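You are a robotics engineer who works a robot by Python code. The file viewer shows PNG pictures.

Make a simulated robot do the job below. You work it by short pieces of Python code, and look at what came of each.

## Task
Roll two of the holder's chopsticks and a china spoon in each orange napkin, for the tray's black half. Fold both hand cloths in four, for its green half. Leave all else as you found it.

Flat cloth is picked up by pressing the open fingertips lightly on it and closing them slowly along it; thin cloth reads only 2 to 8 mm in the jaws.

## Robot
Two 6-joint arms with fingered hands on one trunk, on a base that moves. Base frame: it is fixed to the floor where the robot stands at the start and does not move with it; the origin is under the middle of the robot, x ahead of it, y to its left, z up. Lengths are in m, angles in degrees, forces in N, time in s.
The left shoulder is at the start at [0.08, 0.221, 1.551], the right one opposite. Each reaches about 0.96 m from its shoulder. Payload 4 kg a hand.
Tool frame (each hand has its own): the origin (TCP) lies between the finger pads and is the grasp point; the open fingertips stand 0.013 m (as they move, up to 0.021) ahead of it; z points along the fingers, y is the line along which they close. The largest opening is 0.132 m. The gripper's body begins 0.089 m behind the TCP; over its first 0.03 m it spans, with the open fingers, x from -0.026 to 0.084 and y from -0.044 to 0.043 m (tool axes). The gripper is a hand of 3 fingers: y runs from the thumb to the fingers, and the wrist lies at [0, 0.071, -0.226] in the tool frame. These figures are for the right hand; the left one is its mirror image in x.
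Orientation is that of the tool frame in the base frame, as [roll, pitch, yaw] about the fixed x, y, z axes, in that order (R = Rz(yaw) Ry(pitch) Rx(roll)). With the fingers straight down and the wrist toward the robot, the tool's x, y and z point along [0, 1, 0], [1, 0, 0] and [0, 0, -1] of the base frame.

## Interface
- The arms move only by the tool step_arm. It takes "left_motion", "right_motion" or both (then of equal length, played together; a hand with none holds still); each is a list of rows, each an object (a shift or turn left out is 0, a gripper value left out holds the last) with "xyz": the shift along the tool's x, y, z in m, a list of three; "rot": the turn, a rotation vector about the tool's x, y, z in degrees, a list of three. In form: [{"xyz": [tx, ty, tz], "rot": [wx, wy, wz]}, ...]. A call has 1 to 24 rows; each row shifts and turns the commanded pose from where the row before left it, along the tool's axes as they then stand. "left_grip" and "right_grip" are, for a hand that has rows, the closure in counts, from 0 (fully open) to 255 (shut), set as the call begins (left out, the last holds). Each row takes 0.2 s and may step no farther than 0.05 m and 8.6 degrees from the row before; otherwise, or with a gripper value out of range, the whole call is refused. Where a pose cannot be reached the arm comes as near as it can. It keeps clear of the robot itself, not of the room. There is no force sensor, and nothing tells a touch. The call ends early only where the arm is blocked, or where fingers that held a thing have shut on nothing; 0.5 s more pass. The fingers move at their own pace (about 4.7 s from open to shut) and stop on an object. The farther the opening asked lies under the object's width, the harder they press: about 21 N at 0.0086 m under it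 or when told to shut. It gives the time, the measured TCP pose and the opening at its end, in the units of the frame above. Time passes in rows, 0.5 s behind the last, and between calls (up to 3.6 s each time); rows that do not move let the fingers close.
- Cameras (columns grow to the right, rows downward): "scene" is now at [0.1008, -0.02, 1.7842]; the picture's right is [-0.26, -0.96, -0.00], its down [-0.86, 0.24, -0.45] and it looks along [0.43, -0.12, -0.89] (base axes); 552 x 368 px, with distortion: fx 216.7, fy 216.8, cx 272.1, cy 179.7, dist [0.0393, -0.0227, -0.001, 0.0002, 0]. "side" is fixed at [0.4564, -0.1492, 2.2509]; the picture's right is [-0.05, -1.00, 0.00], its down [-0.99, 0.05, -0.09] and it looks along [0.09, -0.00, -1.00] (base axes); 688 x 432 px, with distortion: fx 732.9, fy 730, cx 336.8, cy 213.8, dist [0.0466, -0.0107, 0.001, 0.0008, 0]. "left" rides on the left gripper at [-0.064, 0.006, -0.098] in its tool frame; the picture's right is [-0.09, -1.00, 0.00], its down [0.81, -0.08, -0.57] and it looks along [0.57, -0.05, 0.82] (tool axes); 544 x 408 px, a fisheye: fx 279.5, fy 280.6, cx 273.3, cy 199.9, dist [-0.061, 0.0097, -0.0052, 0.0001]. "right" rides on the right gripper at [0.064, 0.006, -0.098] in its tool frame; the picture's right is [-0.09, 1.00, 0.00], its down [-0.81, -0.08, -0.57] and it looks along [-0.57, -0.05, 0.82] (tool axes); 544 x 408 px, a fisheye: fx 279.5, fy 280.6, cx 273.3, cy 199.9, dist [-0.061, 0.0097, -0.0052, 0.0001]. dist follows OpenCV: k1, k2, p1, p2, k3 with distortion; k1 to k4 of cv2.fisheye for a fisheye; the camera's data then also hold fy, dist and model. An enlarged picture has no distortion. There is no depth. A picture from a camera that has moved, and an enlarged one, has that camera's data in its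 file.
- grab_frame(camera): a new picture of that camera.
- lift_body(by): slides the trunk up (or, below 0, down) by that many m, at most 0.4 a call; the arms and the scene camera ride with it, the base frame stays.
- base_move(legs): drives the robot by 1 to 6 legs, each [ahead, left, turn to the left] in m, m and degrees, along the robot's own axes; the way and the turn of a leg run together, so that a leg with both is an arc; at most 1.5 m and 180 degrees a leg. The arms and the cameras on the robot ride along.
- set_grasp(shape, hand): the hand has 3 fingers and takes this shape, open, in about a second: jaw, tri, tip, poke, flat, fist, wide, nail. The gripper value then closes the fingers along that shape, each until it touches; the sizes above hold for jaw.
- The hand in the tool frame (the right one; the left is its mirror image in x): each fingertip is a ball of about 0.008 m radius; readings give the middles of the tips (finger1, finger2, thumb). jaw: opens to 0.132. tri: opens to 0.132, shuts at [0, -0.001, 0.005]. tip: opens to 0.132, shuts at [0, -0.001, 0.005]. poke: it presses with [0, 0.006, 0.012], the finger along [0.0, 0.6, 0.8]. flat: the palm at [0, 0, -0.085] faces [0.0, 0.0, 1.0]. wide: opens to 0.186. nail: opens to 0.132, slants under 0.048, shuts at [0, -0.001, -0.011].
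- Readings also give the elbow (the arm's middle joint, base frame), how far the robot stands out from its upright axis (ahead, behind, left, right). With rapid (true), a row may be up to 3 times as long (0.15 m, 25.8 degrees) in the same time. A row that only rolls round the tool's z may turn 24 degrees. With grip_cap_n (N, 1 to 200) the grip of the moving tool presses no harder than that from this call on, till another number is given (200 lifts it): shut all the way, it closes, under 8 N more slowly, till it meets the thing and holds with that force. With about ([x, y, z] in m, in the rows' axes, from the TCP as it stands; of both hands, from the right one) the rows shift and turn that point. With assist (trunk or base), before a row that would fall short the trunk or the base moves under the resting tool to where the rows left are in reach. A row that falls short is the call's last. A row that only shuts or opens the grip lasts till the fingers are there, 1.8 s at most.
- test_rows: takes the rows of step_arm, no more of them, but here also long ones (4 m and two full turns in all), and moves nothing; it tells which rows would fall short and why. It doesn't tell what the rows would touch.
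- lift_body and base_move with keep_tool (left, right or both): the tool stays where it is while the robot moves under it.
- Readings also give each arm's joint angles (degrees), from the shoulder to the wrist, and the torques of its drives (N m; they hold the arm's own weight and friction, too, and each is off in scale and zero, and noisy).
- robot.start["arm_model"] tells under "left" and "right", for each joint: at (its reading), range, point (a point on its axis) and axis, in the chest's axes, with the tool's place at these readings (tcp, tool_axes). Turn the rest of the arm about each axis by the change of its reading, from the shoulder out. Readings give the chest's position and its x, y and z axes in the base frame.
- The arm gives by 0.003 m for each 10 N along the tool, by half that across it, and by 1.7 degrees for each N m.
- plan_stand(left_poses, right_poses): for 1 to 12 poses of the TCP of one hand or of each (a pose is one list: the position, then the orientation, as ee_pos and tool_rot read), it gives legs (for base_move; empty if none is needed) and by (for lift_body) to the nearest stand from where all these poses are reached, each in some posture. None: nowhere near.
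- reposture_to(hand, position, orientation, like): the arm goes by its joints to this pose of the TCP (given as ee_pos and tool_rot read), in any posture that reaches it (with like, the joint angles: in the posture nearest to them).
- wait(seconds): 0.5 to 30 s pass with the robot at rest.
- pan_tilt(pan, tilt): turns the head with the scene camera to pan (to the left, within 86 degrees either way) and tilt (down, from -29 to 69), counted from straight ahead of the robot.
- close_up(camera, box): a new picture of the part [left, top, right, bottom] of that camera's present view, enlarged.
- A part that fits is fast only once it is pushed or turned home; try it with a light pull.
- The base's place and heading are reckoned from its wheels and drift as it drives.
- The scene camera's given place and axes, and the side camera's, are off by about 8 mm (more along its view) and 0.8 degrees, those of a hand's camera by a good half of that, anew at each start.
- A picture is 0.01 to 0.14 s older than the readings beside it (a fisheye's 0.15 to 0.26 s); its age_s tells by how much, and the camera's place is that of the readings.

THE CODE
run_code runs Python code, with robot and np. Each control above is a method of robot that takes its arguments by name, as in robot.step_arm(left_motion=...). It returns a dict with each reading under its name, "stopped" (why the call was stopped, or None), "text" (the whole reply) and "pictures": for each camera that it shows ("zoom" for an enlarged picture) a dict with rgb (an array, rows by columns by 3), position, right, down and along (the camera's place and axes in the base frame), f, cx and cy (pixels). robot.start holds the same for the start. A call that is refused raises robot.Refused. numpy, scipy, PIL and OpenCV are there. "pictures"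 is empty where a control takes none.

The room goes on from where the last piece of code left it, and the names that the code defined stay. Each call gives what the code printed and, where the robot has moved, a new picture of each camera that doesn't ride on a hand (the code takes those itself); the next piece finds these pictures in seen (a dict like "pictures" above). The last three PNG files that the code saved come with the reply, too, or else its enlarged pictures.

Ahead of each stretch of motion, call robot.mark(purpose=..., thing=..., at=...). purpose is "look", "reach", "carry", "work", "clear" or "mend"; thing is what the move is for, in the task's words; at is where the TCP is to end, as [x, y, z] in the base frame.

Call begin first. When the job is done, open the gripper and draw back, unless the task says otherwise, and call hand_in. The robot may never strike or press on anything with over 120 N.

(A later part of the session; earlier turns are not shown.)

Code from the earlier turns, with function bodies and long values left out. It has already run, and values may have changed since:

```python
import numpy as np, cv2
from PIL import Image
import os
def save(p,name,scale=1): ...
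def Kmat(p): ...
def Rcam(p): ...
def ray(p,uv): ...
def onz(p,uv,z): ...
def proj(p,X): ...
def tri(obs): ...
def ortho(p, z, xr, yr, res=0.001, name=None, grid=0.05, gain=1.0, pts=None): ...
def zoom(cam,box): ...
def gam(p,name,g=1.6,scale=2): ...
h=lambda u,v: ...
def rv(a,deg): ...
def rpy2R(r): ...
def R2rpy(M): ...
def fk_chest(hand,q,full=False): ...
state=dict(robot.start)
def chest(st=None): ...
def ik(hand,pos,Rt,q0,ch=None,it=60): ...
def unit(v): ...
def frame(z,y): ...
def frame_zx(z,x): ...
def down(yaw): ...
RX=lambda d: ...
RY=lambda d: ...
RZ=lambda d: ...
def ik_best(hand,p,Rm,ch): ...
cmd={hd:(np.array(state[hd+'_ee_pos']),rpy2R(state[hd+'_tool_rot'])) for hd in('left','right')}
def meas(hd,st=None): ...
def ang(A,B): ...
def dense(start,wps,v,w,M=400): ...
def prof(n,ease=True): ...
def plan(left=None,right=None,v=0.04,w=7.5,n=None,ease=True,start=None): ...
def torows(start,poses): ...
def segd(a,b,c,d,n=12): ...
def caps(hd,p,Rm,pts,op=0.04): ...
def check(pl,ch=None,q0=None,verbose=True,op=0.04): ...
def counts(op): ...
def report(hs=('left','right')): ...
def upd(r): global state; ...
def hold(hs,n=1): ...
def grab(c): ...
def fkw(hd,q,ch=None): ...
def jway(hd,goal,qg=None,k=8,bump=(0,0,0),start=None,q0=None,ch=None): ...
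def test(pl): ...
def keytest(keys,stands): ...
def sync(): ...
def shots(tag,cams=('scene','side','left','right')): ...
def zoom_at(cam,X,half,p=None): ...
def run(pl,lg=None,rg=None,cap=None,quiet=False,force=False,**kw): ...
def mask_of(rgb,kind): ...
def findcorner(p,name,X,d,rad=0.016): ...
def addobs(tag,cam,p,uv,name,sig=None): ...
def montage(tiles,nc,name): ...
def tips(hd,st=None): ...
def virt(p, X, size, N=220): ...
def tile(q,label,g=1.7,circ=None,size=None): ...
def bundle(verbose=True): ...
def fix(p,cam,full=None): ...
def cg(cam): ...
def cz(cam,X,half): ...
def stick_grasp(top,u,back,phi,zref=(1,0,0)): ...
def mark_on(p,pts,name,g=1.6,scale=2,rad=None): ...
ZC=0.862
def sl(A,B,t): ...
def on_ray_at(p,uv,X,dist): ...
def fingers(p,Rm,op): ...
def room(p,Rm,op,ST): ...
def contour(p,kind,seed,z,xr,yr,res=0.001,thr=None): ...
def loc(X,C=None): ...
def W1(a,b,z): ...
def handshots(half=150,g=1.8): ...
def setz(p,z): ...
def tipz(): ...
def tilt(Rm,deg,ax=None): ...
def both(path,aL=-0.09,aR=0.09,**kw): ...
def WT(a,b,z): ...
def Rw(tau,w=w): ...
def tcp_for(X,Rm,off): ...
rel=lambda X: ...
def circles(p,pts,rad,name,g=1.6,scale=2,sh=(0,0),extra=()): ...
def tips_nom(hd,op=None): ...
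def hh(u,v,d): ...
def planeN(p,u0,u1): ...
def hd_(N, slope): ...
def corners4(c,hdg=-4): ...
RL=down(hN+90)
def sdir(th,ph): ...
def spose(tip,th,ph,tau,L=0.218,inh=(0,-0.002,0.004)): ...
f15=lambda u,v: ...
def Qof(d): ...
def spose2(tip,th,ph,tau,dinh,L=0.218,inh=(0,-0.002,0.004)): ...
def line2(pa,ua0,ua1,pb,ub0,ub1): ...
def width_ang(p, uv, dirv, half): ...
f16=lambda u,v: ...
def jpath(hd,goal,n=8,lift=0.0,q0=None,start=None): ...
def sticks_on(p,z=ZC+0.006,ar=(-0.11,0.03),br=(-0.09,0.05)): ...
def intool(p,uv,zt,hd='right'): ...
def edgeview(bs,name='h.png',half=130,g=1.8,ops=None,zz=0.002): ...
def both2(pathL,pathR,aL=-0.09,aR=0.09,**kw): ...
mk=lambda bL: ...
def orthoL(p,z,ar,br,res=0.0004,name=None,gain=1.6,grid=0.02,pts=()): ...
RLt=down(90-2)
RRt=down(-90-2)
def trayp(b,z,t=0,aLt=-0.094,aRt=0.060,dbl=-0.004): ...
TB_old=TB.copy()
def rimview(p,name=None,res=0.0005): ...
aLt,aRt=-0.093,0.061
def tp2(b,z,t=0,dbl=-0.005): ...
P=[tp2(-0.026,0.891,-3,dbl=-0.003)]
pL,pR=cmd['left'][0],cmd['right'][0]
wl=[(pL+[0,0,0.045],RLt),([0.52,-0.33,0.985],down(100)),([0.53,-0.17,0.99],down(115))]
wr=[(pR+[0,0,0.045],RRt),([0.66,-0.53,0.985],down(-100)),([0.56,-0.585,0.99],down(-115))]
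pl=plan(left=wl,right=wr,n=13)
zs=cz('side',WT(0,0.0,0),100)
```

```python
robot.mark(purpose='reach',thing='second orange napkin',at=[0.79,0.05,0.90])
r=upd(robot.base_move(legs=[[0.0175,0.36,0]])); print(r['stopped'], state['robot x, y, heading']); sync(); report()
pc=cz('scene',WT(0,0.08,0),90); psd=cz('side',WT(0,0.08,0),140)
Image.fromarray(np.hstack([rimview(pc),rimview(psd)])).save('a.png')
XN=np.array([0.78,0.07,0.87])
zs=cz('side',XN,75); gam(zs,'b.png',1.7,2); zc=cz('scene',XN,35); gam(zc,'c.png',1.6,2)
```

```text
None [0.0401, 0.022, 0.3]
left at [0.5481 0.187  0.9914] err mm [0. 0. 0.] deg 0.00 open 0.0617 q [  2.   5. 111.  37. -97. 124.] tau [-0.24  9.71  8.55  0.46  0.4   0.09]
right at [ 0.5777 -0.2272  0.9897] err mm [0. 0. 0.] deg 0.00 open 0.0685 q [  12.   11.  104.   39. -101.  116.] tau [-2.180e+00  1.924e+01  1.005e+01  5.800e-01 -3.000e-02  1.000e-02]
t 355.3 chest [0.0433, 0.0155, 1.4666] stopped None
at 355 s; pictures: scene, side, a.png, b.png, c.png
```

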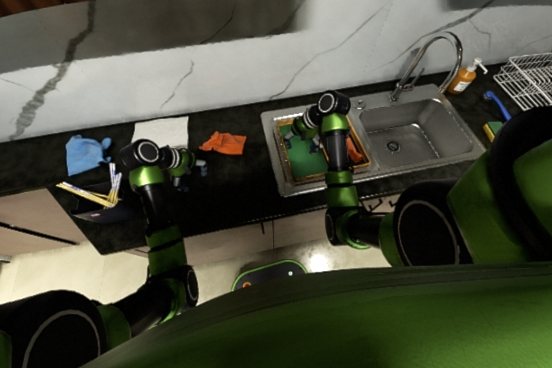

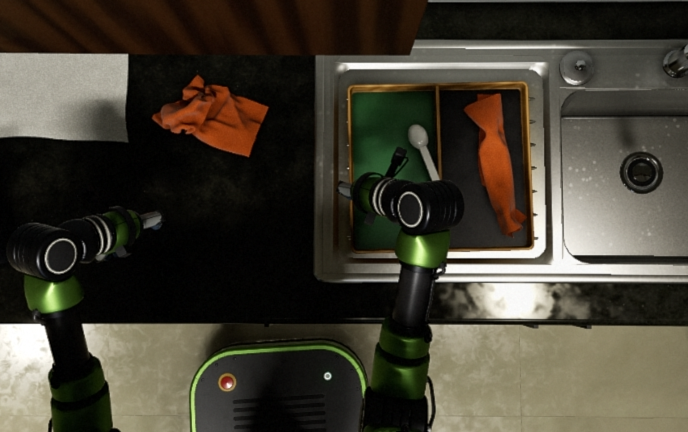

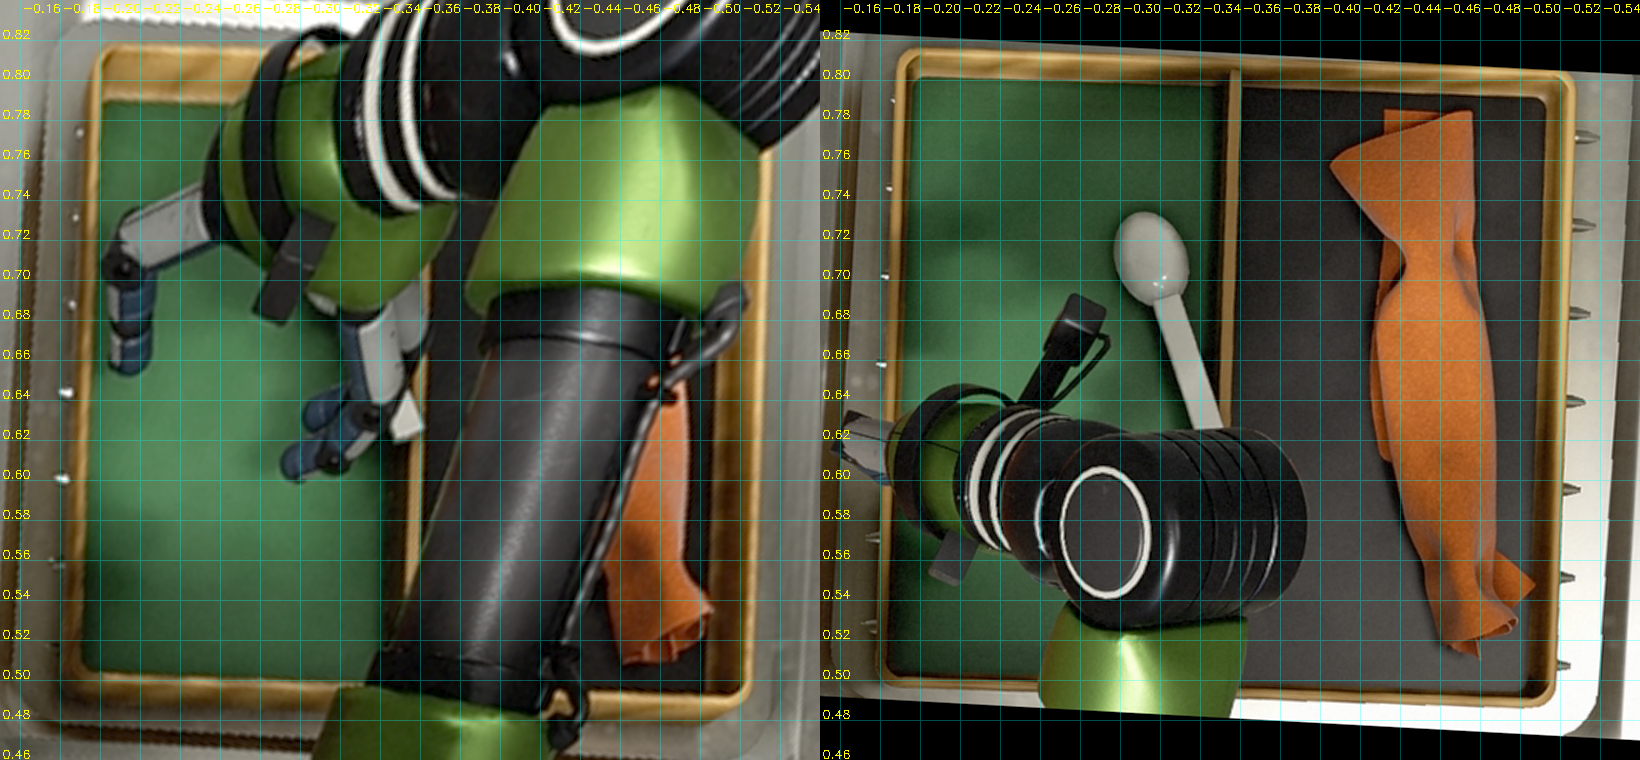

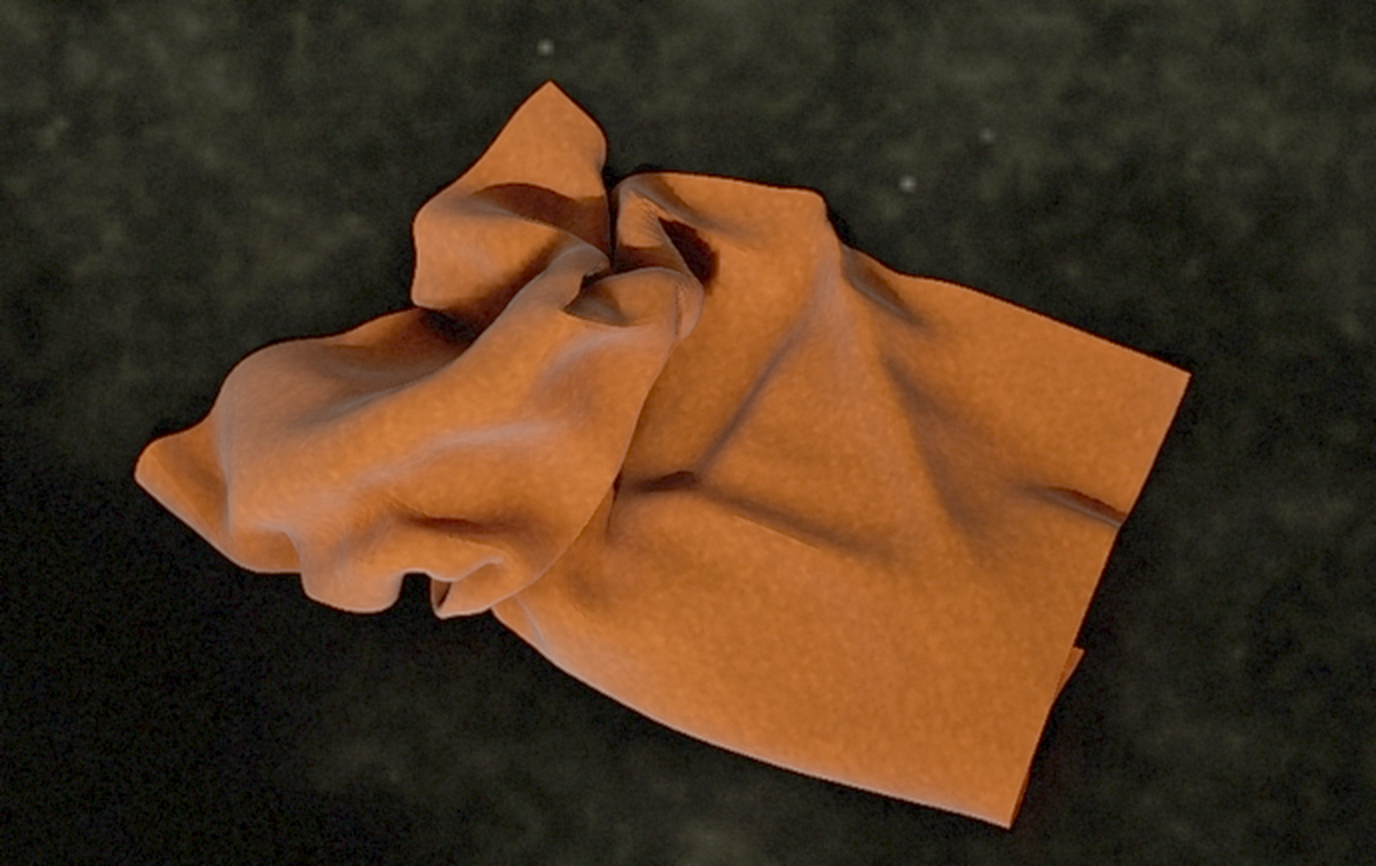

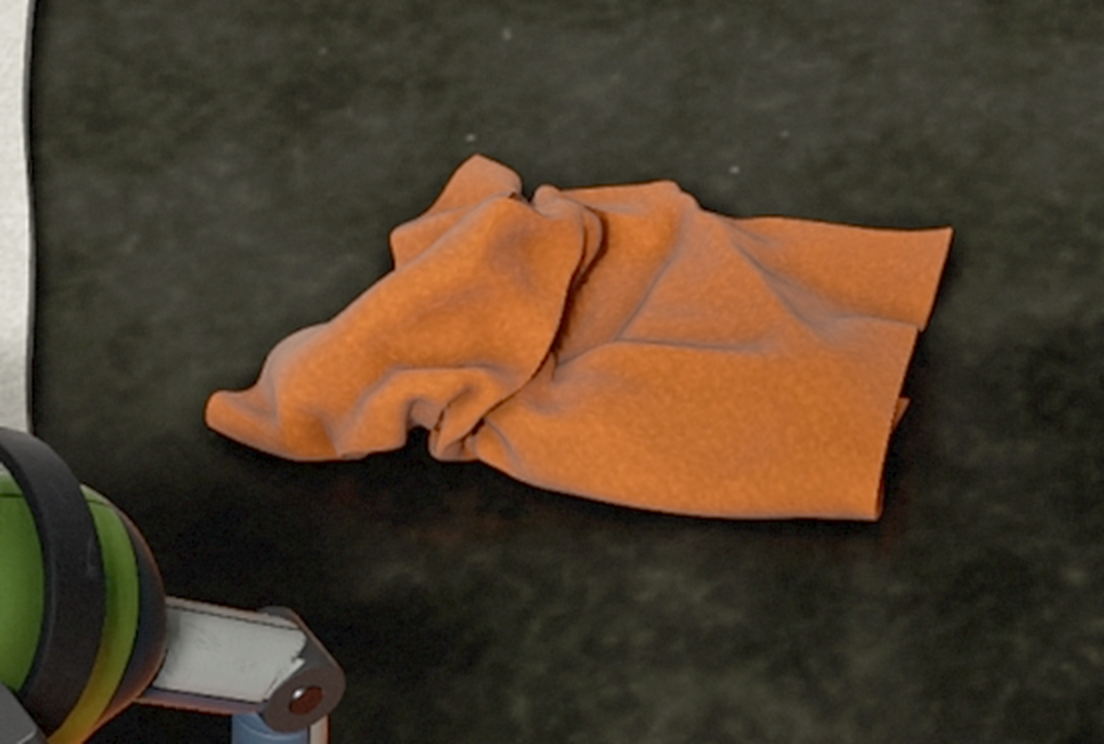

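```python
XB=np.array([0.83,0.085,0.875])
z1=cz('side',XB,30); gam(z1,'a.png',1.5,2); z2=cz('scene',XB,16); gam(z2,'b.png',1.5,2)
# registration: white cloth corners, napkin corner, seen by both fixed cameras
pcs=cz('scene',np.array([0.80,0.2,0.87]),70); pss=cg('side')
xr,yr=(0.66,0.93),(-0.2,0.52)
Image.fromarray(np.vstack([ortho(p,ZC+0.003,xr,yr,res=0.0006,gain=1.6,grid=0.05) for p in(pcs,pss)])).save('c.png')
```

```text
at 355 s; pictures: a.png, b.png, c.png
```

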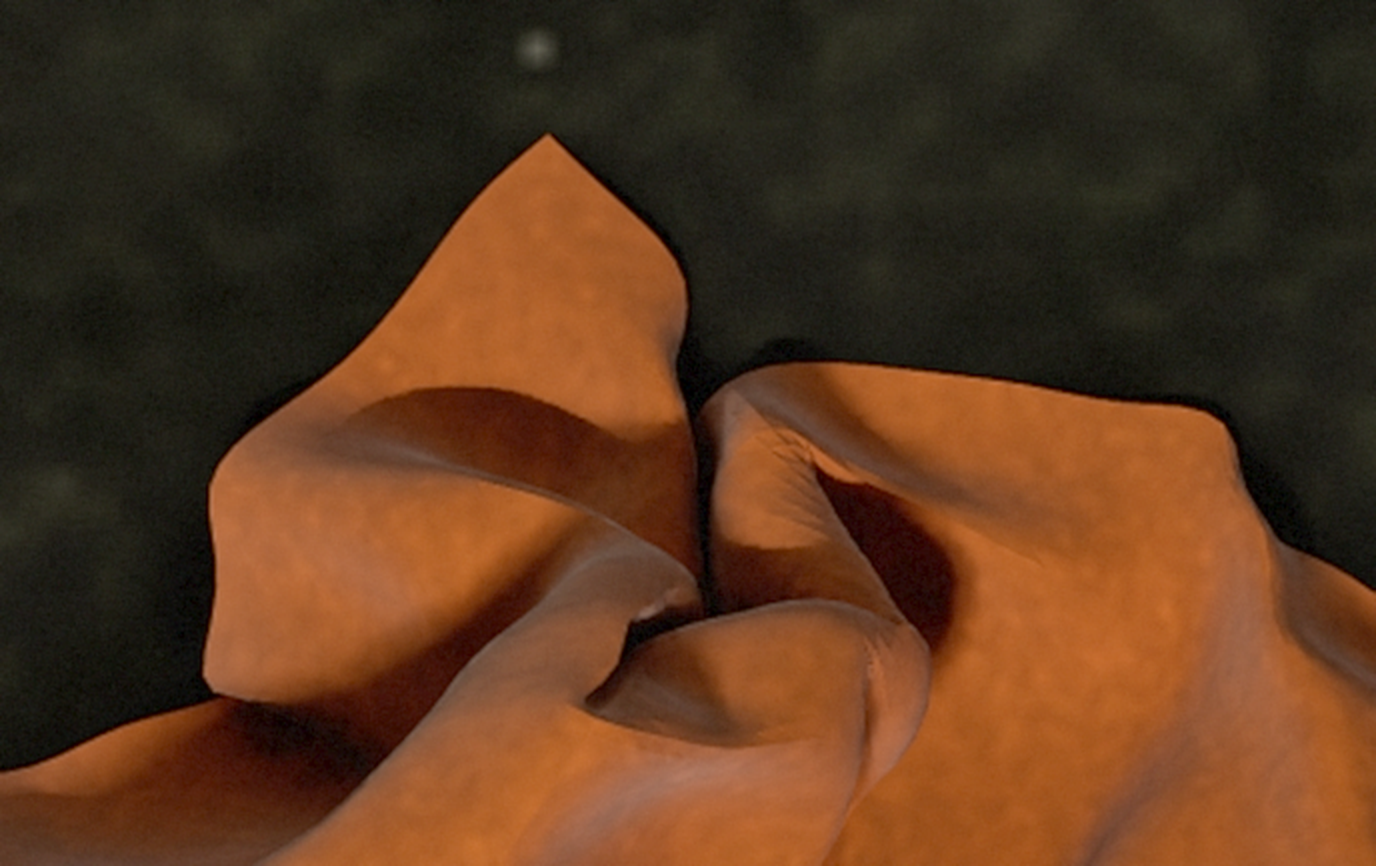

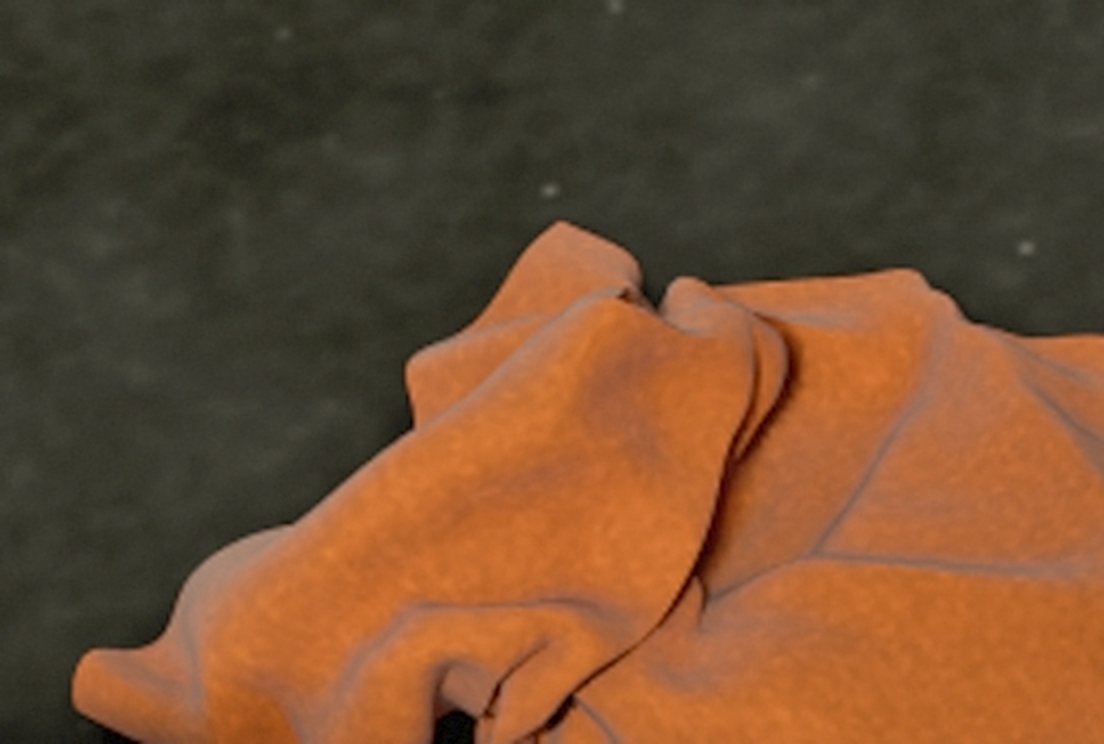

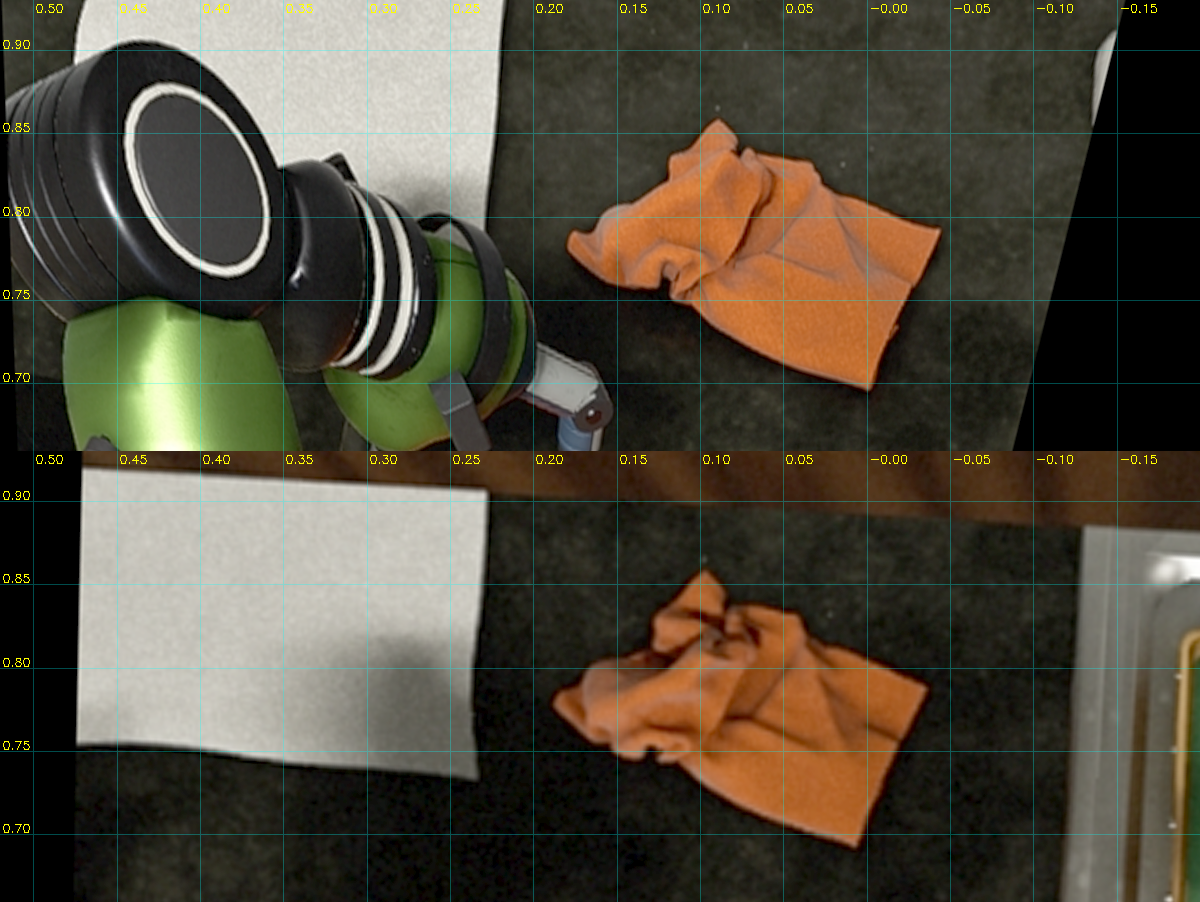

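```python
DRIFT=np.array([0.0,-0.008,0.0])
_fix0=fix
def fix(p,cam,full=None):
    q=_fix0(p,cam,full)
    if cam=='side': q['position']=q['position']+DRIFT
    return q
TB=TB_old+DRIFT
zs=cz('side',XN,75); zc=cz('scene',XN,35); gam(zs,'b.png',1.7,2)
m=lambda p:(p['rgb'][...,0].astype(float)>1.5*p['rgb'][...,2])&(p['rgb'][...,0]>40)
def extreme(p,d):
    v,u=np.nonzero(m(p)); i=np.argmax(u*d[0]+v*d[1]); return (u[i],v[i])
A_,res=tri([(zs,extreme(zs,(1,-0.3))),(zc,extreme(zc,(1,-0.5)))]); F_,res2=tri([(zs,extreme(zs,(0.5,1))),(zc,extreme(zc,(0.6,1)))]); print(A_,res,F_,res2)
ed=unit((F_-A_)*[1,1,0]); inn=np.array([ed[1],-ed[0],0]); hA=np.degrees(np.arctan2(-inn[1],-inn[0])); print(hA)
RA=rv([0,1,0],-6)@down(hA)
pA=setz(A_+ed*0.018+inn*0.0235,0.8735)
for dz in(0,-0.05):
    cp,cR=chest(); print(ik_best('right',pA,RA,(cp+[0,0,dz],cR))[:3])
pl=plan(right=[([0.70,-0.10,0.97],sl(cmd['right'][1],RA,0.6)),(pA+[-0.008,-0.004,0.045],RA),(pA+[0,0,0.018],RA)],v=0.035); check(pl,op=0.03); test(pl)
```

```text
[ 0.78533109 -0.04407867  0.87333986] [0.0007, 0.0007] [ 0.69209724 -0.00177924  0.87043879] [0.0003, 0.0003]
-114.40340591307599
(array([-11.40233464,  53.16195702,   0.        ,  12.09889604,
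        46.61071789, -43.91087506,  95.41293596]), np.float64(0.0011111947440406848), np.float64(0.1165977598378338))
(array([-11.39628805,  42.86888981,   0.        ,  41.12538195,
        36.43499094, -58.1598328 , 111.41745236]), np.float64(2.8270514939826393e-07), np.float64(2.0774105272508492e-05))
right 12 rows; ik err 0.0000 0.0 qmin [-11.  12.  29.  34. -99. 105.] qmax [ 10.  46. 102.  40. -51. 119.] end [-11.  46.  29.  40. -51. 105.] dq 11.0
   near: {}
every row is in reach
right fingertips at the last pose, as now bent (base frame): [[0.773, -0.057, 0.886], [0.751, -0.047, 0.884], [0.797, 0.026, 0.889]]
at 355 s; pictures: scene, side, b.png
```

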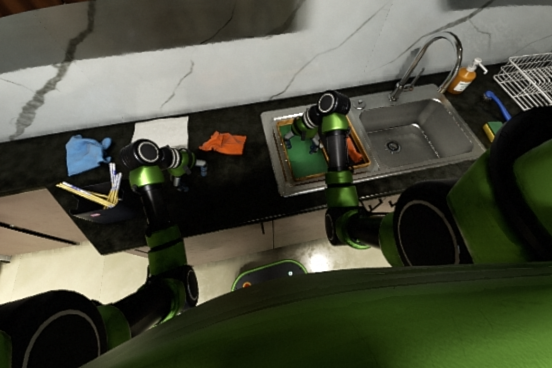

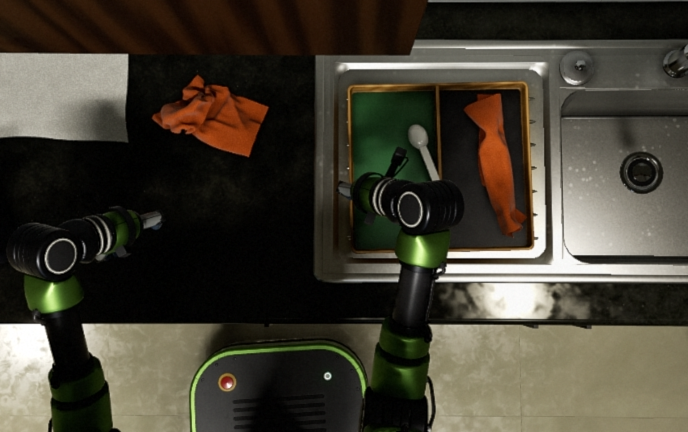

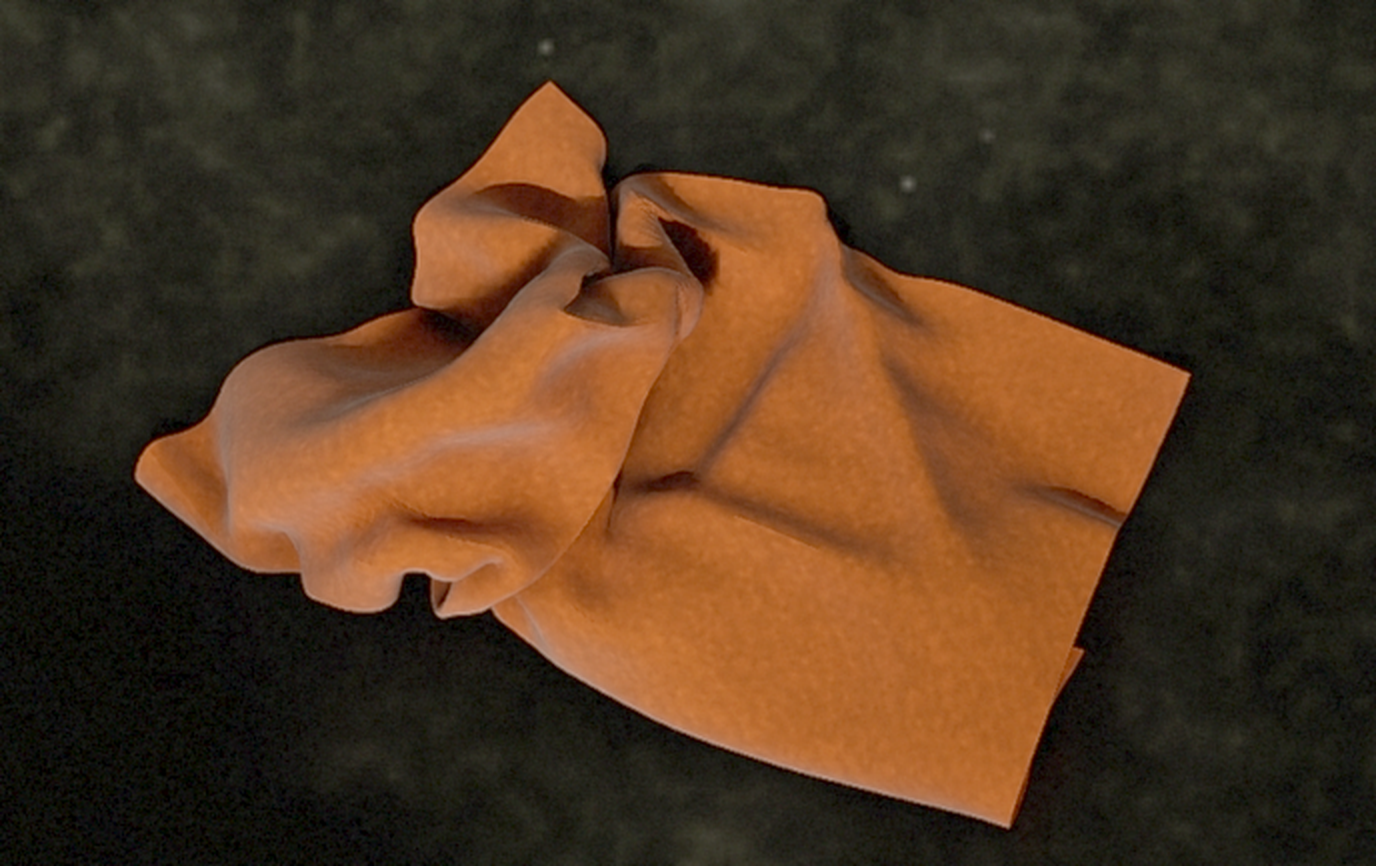

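```python
RA=rv([0,1,0],-4)@down(hA)
robot.mark(purpose='reach',thing='corner of the second napkin',at=pA.round(3).tolist())
upd(robot.lift_body(by=-0.05)); sync()
pl=plan(right=[([0.70,-0.10,0.945],sl(cmd['right'][1],RA,0.6)),(pA+[-0.008,-0.004,0.045],RA),(pA+[0,0,0.022],RA)],v=0.032); check(pl,op=0.03)
run(pl,rg=counts(0.025))
pr=cg('right'); T=tips_nom('right'); mark_on(pr,[setz(t,0.872) for t in T]+[A_,F_],'a.png',g=1.5)
gam(cz('left',A_,80),'b.png',1.7,2)
```

```text
right 12 rows; ik err 0.0000 0.0 qmin [ -11.   13.   44.   33. -100.  115.] qmax [ 10.  44. 102.  39. -63. 122.] end [-11.  44.  44.  35. -63. 115.] dq 9.0
   near: {}
right at [ 0.7786 -0.0169  0.8951] err mm [-0.  -1.7 -0.4] deg 0.09 open 0.0245 q [-11.  42.  47.  35. -64. 116.] tau [-1.840e+00  3.247e+01  1.073e+01  6.300e-01  5.000e-02 -2.000e-02]
t 360.3 chest [0.0446, 0.0196, 1.4162] stopped None
at 360 s; pictures: scene, side, a.png, b.png
```

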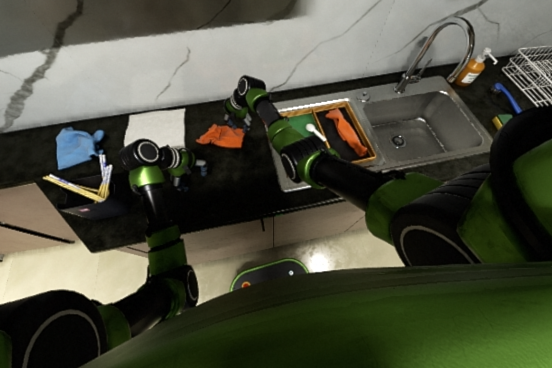

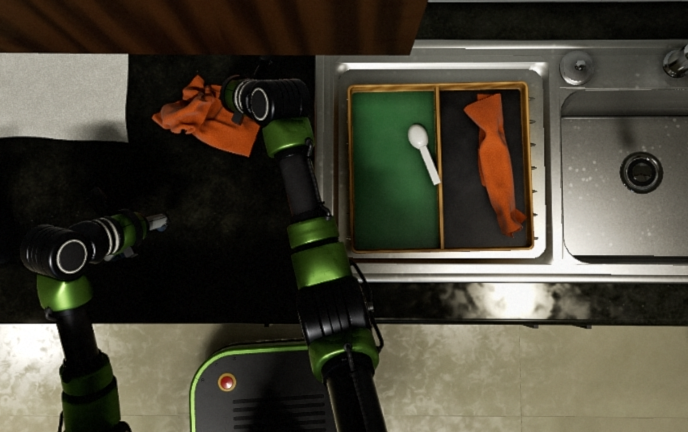

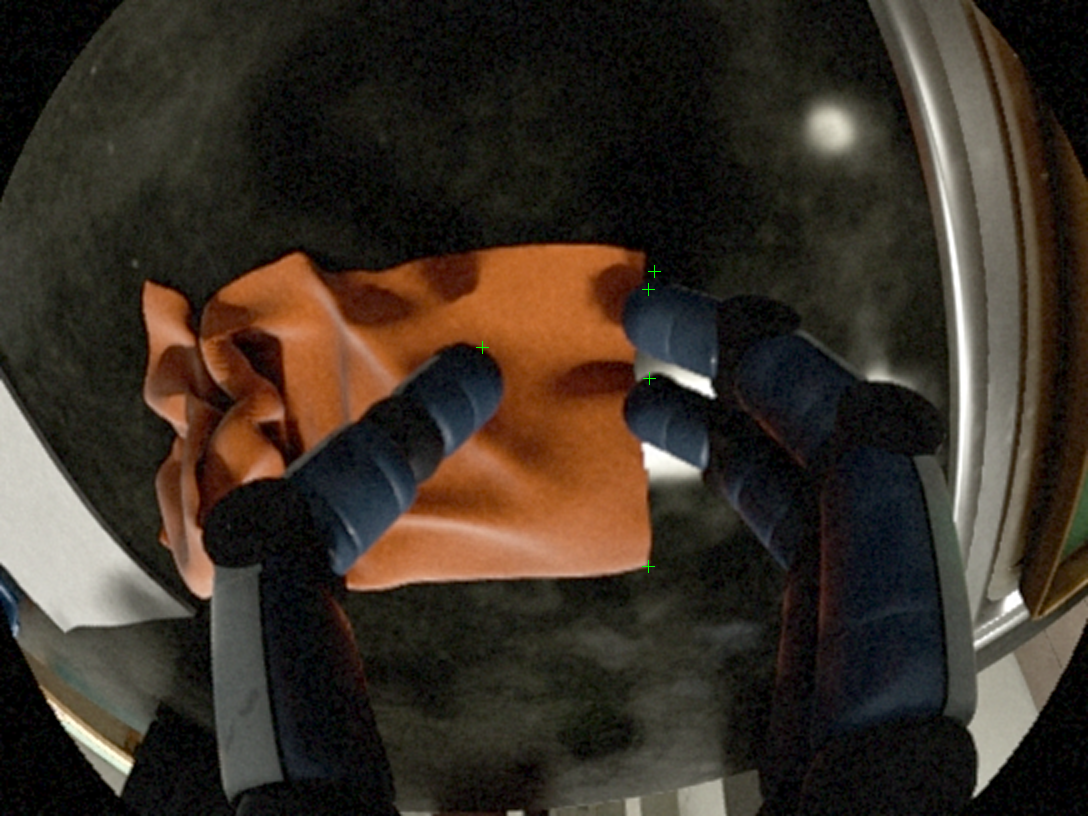

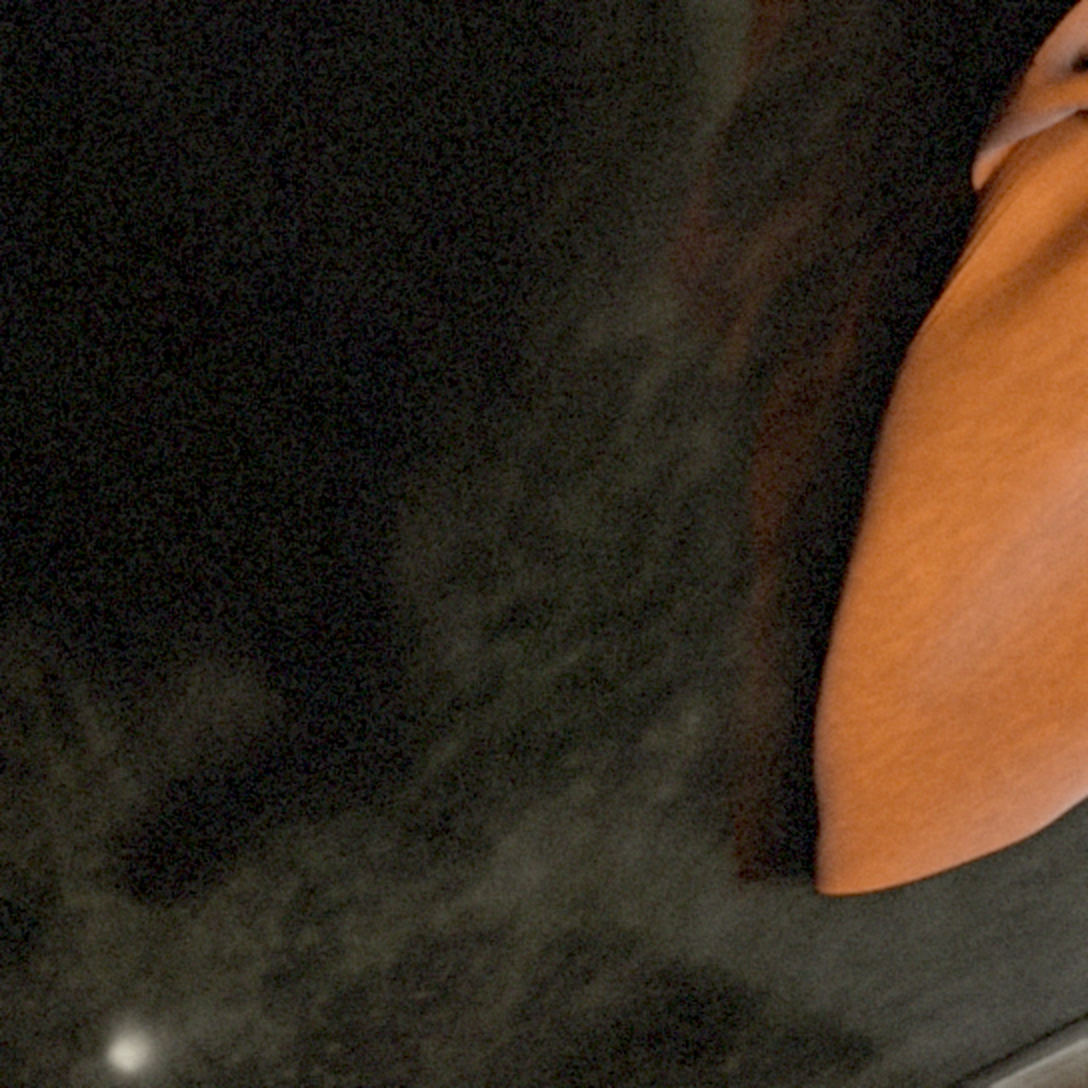

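```python
A_=onz(pr,h(645,252),0.864); E_=onz(pr,h(635,360),0.866); print(A_,E_)
sync(); pm=cmd['right'][0]
pA=setz(A_+ed*0.018+inn*0.0255,0.8735); print(pA-pm)
run(plan(right=[(setz(pA,0.885),RA),(pA,RA)],v=0.008)); print(tipz()[1])
mark_on(cz('right',pA,150),[],'a.png',g=1.5,scale=1.5)
robot.mark(purpose='work',thing='pinch the second napkin\'s corner',at=(pA+inn*0.008).round(3).tolist())
pl=plan(right=[(setz(pA+inn*0.008,0.874),RA)],n=3,ease=False); pl['right']+=[pl['right'][-1]]*2
run(pl,rg=255,cap=14); print(state['right_fingertips'])
mark_on(cz('right',pA,150),[],'b.png',g=1.5,scale=1.5)
```

```text
[ 0.78739745 -0.0442048   0.864     ] [ 0.7626719  -0.02912035  0.866     ]
[ 0.00294113  0.00335386 -0.0216    ]
right at [ 0.7824 -0.0129  0.8759] err mm [0.9 0.6 2.4] deg 0.17 open 0.0248 q [-11.  45.  39.  36. -59. 112.] tau [-2.030e+00  3.009e+01  9.390e+00  5.500e-01 -8.000e-02 -1.000e-02]
t 361.2 chest [0.0439, 0.0196, 1.4163] stopped None
[0.8628, 0.8613, 0.8645]
right at [ 0.7861 -0.0057  0.8763] err mm [1.3 0.6 2.3] deg 0.09 open 0.0 q [-12.  46.  36.  37. -58. 112.] tau [-2.19 28.92  8.01  0.43 -0.18 -0.05]
t 362.8 chest [0.0439, 0.0197, 1.4163] stopped None
[[0.0123, 0.0033, 0.0074], [-0.0116, 0.0042, 0.0054], [-0.0002, -0.0061, 0.0053]]
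at 363 s; pictures: scene, side, a.png, b.png
```

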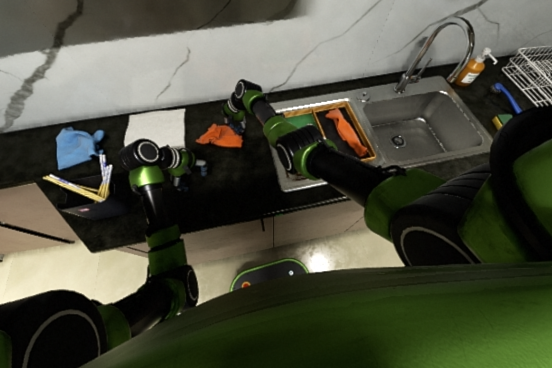

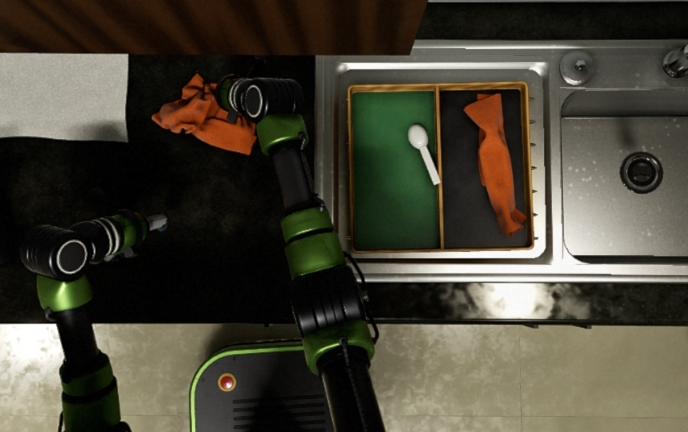

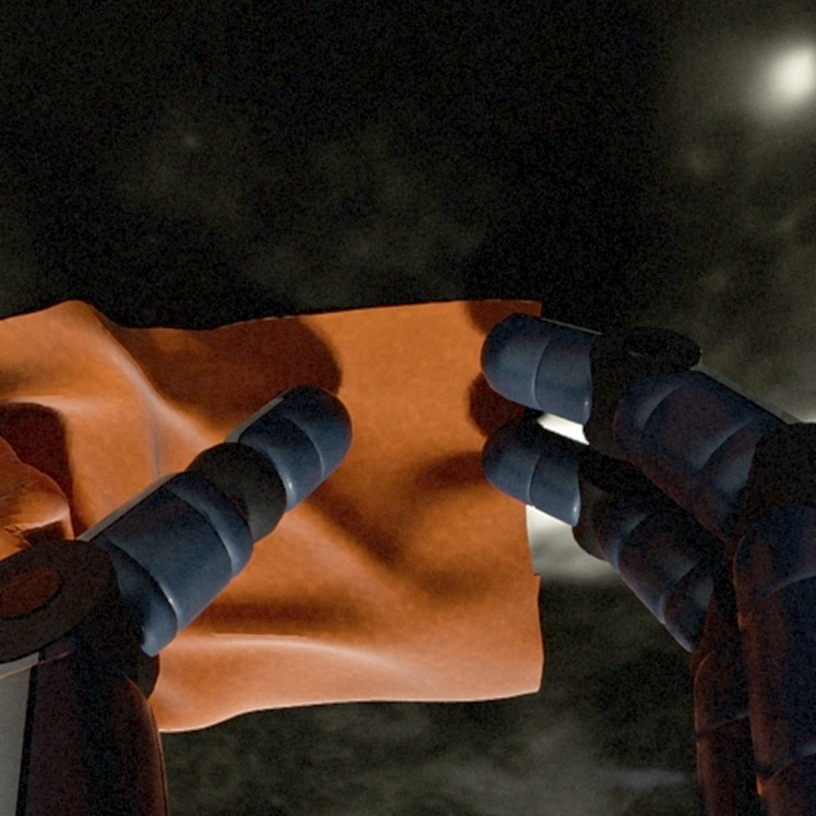

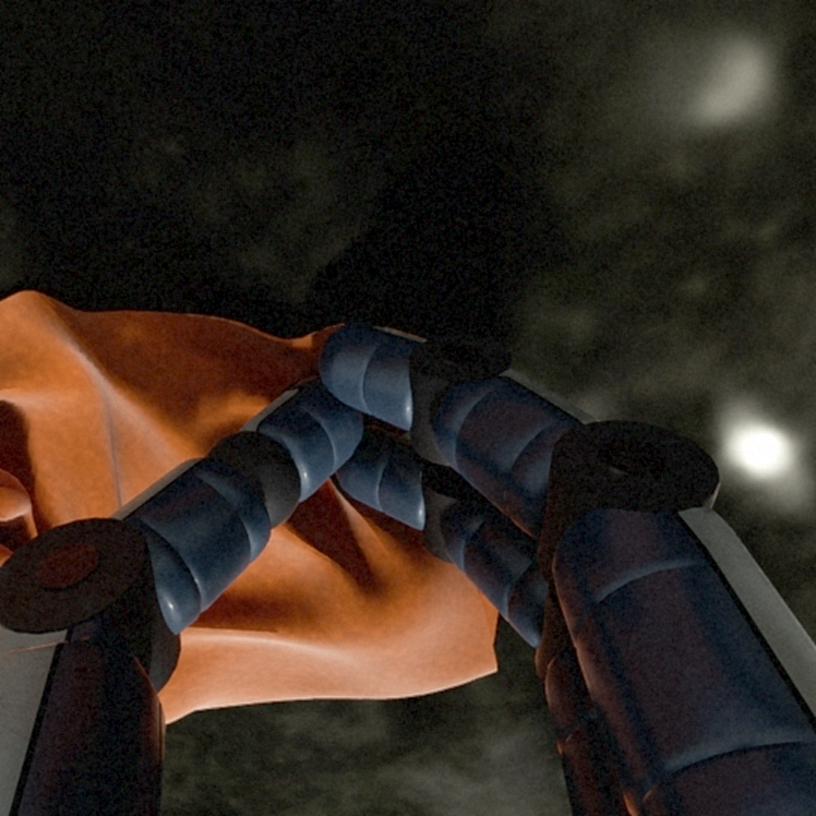

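```python
robot.mark(purpose='mend',thing='missed pinch of the second napkin\'s corner',at=pA.round(3).tolist())
R0=down(hA); RA=R0@rv([1,0,0],1.5)@rv([0,1,0],-2.0)
print('tips z',[(RA@np.array(t))[2].round(4) for t in ([0.012,0.021,0.005],[-0.012,0.021,0.005],[0,-0.021,0.004])],'wrist',RA@[0,0.071,-0.226], ik_best('right',pA,RA,chest())[:2])
RA2=R0@rv([1,0,0],-1.5)@rv([0,1,0],2.0)
print('tips z',[(RA2@np.array(t))[2].round(4) for t in ([0.012,0.021,0.005],[-0.012,0.021,0.005],[0,-0.021,0.004])],'wrist',RA2@[0,0.071,-0.226], ik_best('right',pA,RA2,chest())[:2])
print(RL, [(RL@np.array(t))[2].round(4) for t in ([0.012,0.021,0.005],[-0.012,0.021,0.005],[0,-0.021,0.004])])
```

```text
tips z [np.float64(-0.006), np.float64(-0.0051), np.float64(-0.0034)] wrist [-0.02458433 -0.07327751  0.22392637] (array([ -9.96698703,  57.90277426,   0.        ,  12.09859005,
        44.06360064, -53.96136079, 103.47963334]), np.float64(0.0006855589708925043))
tips z [np.float64(-0.004), np.float64(-0.0049), np.float64(-0.0045)] wrist [-0.03406408 -0.05599177  0.22764349] (array([-11.62703884,  50.85614249,   0.        ,  27.0092915 ,
        35.5976478 , -57.03913013, 111.150545  ]), np.float64(8.807302404781641e-07))
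[[-0.99780147  0.0662739   0.        ]
 [ 0.0662739   0.99780147  0.        ]
 [ 0.          0.         -1.        ]] [np.float64(-0.005), np.float64(-0.005), np.float64(-0.004)]
at 363 s; pictures: none, as the robot has not moved
```

```python
RA=RA2
pl=plan(right=[(setz(pA+inn*0.001,0.8742),RA)],n=4,ease=False); pl['right']+=[pl['right'][-1]]*1
run(pl,rg=counts(0.027)); print(tipz()[1])
mark_on(cz('right',pA,150),[],'a.png',g=1.5,scale=1.5); gam(cz('scene',pA,25),'b.png',1.6,2)
```

```text
right at [ 0.7827 -0.0123  0.875 ] err mm [0.7 0.3 0.8] deg 0.23 open 0.0174 q [-12.  49.  32.  35. -59. 113.] tau [-1.4  32.86 10.85  0.39 -0.17  0.  ]
t 365.8 chest [0.0447, 0.0197, 1.4162] stopped None
[0.8627, 0.8615, 0.8623]
at 366 s; pictures: scene, side, a.png, b.png
```

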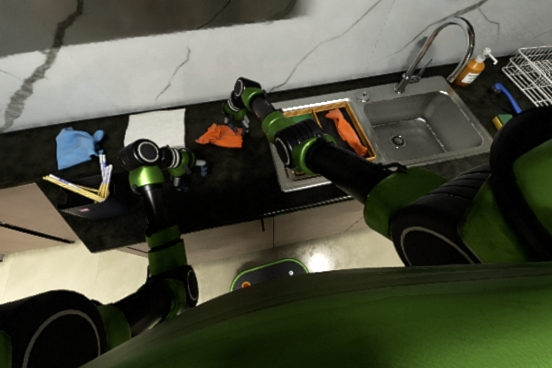

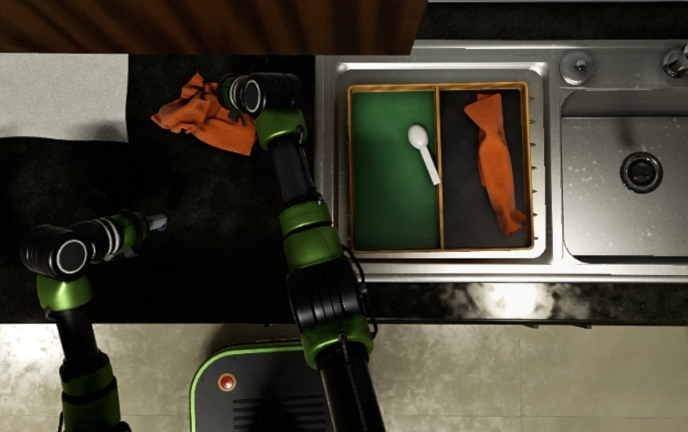

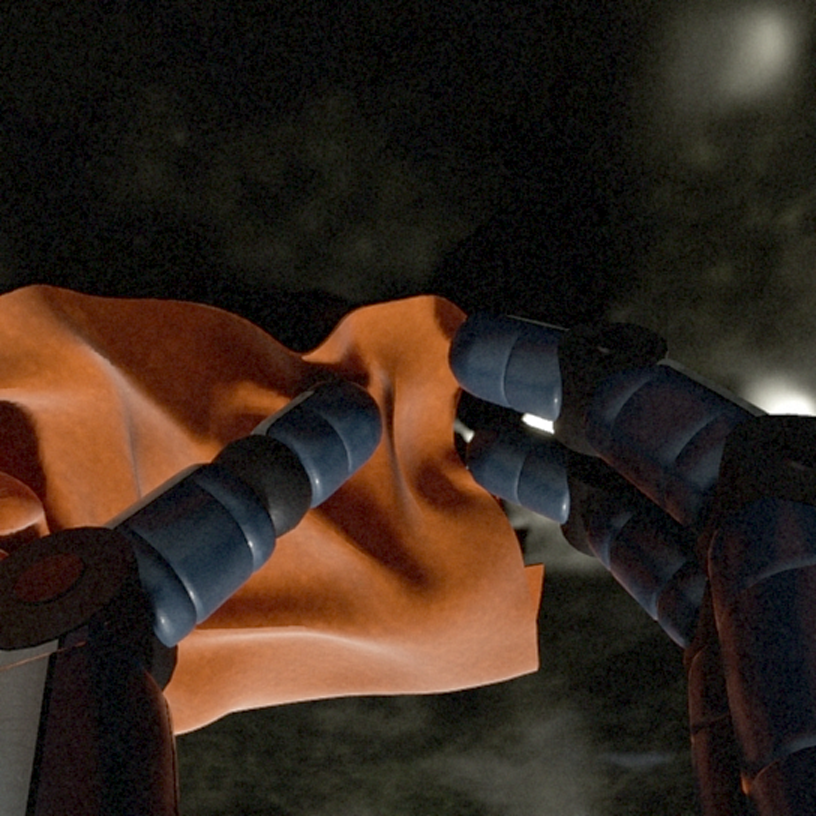

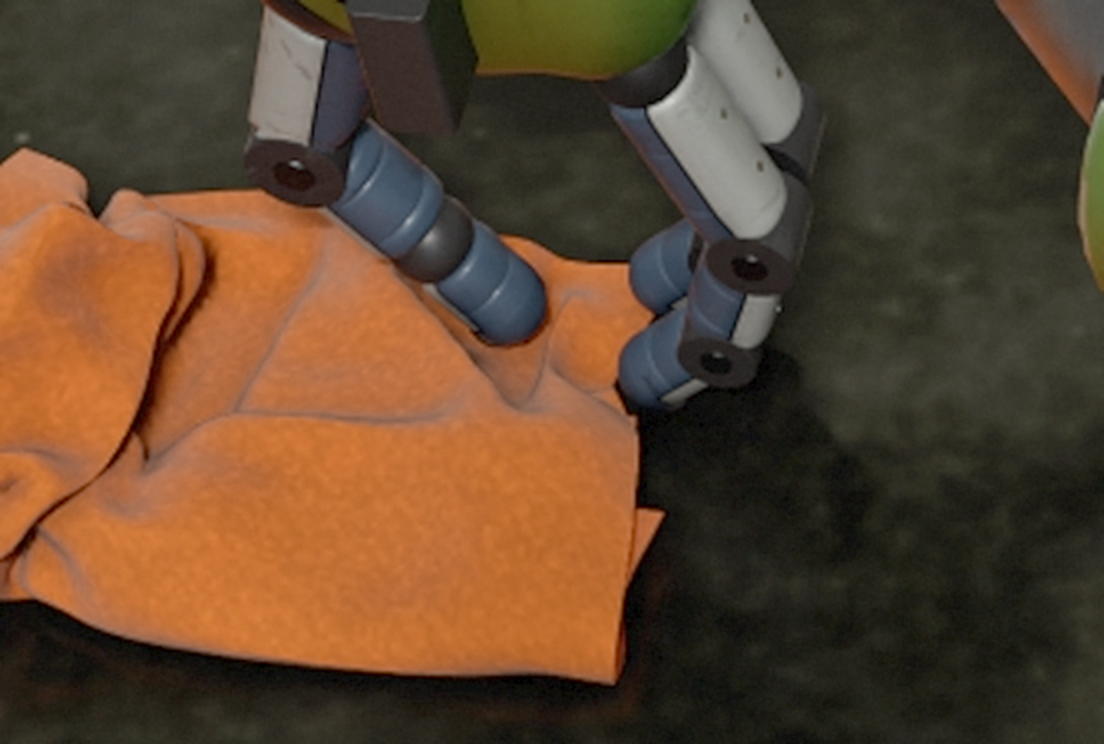

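```python
robot.mark(purpose='work',thing='pinch the second napkin\'s corner',at=(pA+inn*0.004).round(3).tolist())
pl=plan(right=[(setz(pA+inn*0.004,0.8728),RA)],n=2,ease=False); pl['right']+=[pl['right'][-1]]*3
run(pl,rg=255,cap=14); print(state['right_fingertips'])
mark_on(cz('right',pA,150),[],'a.png',g=1.5,scale=1.5); gam(cz('scene',pA,25),'b.png',1.6,2)
```

```text
right at [ 0.7831 -0.0094  0.8731] err mm [-0.1  0.5  0.3] deg 0.23 open 0.0077 q [-12.  50.  30.  35. -58. 112.] tau [-1.400e+00  3.325e+01  1.107e+01  4.000e-01 -1.700e-01  3.000e-02]
t 367.3 chest [0.0447, 0.0198, 1.4162] stopped None
[[0.0116, 0.007, 0.0029], [-0.0113, 0.0085, 0.0024], [0.0, -0.0044, -0.0005]]
at 367 s; pictures: scene, side, a.png, b.png
```

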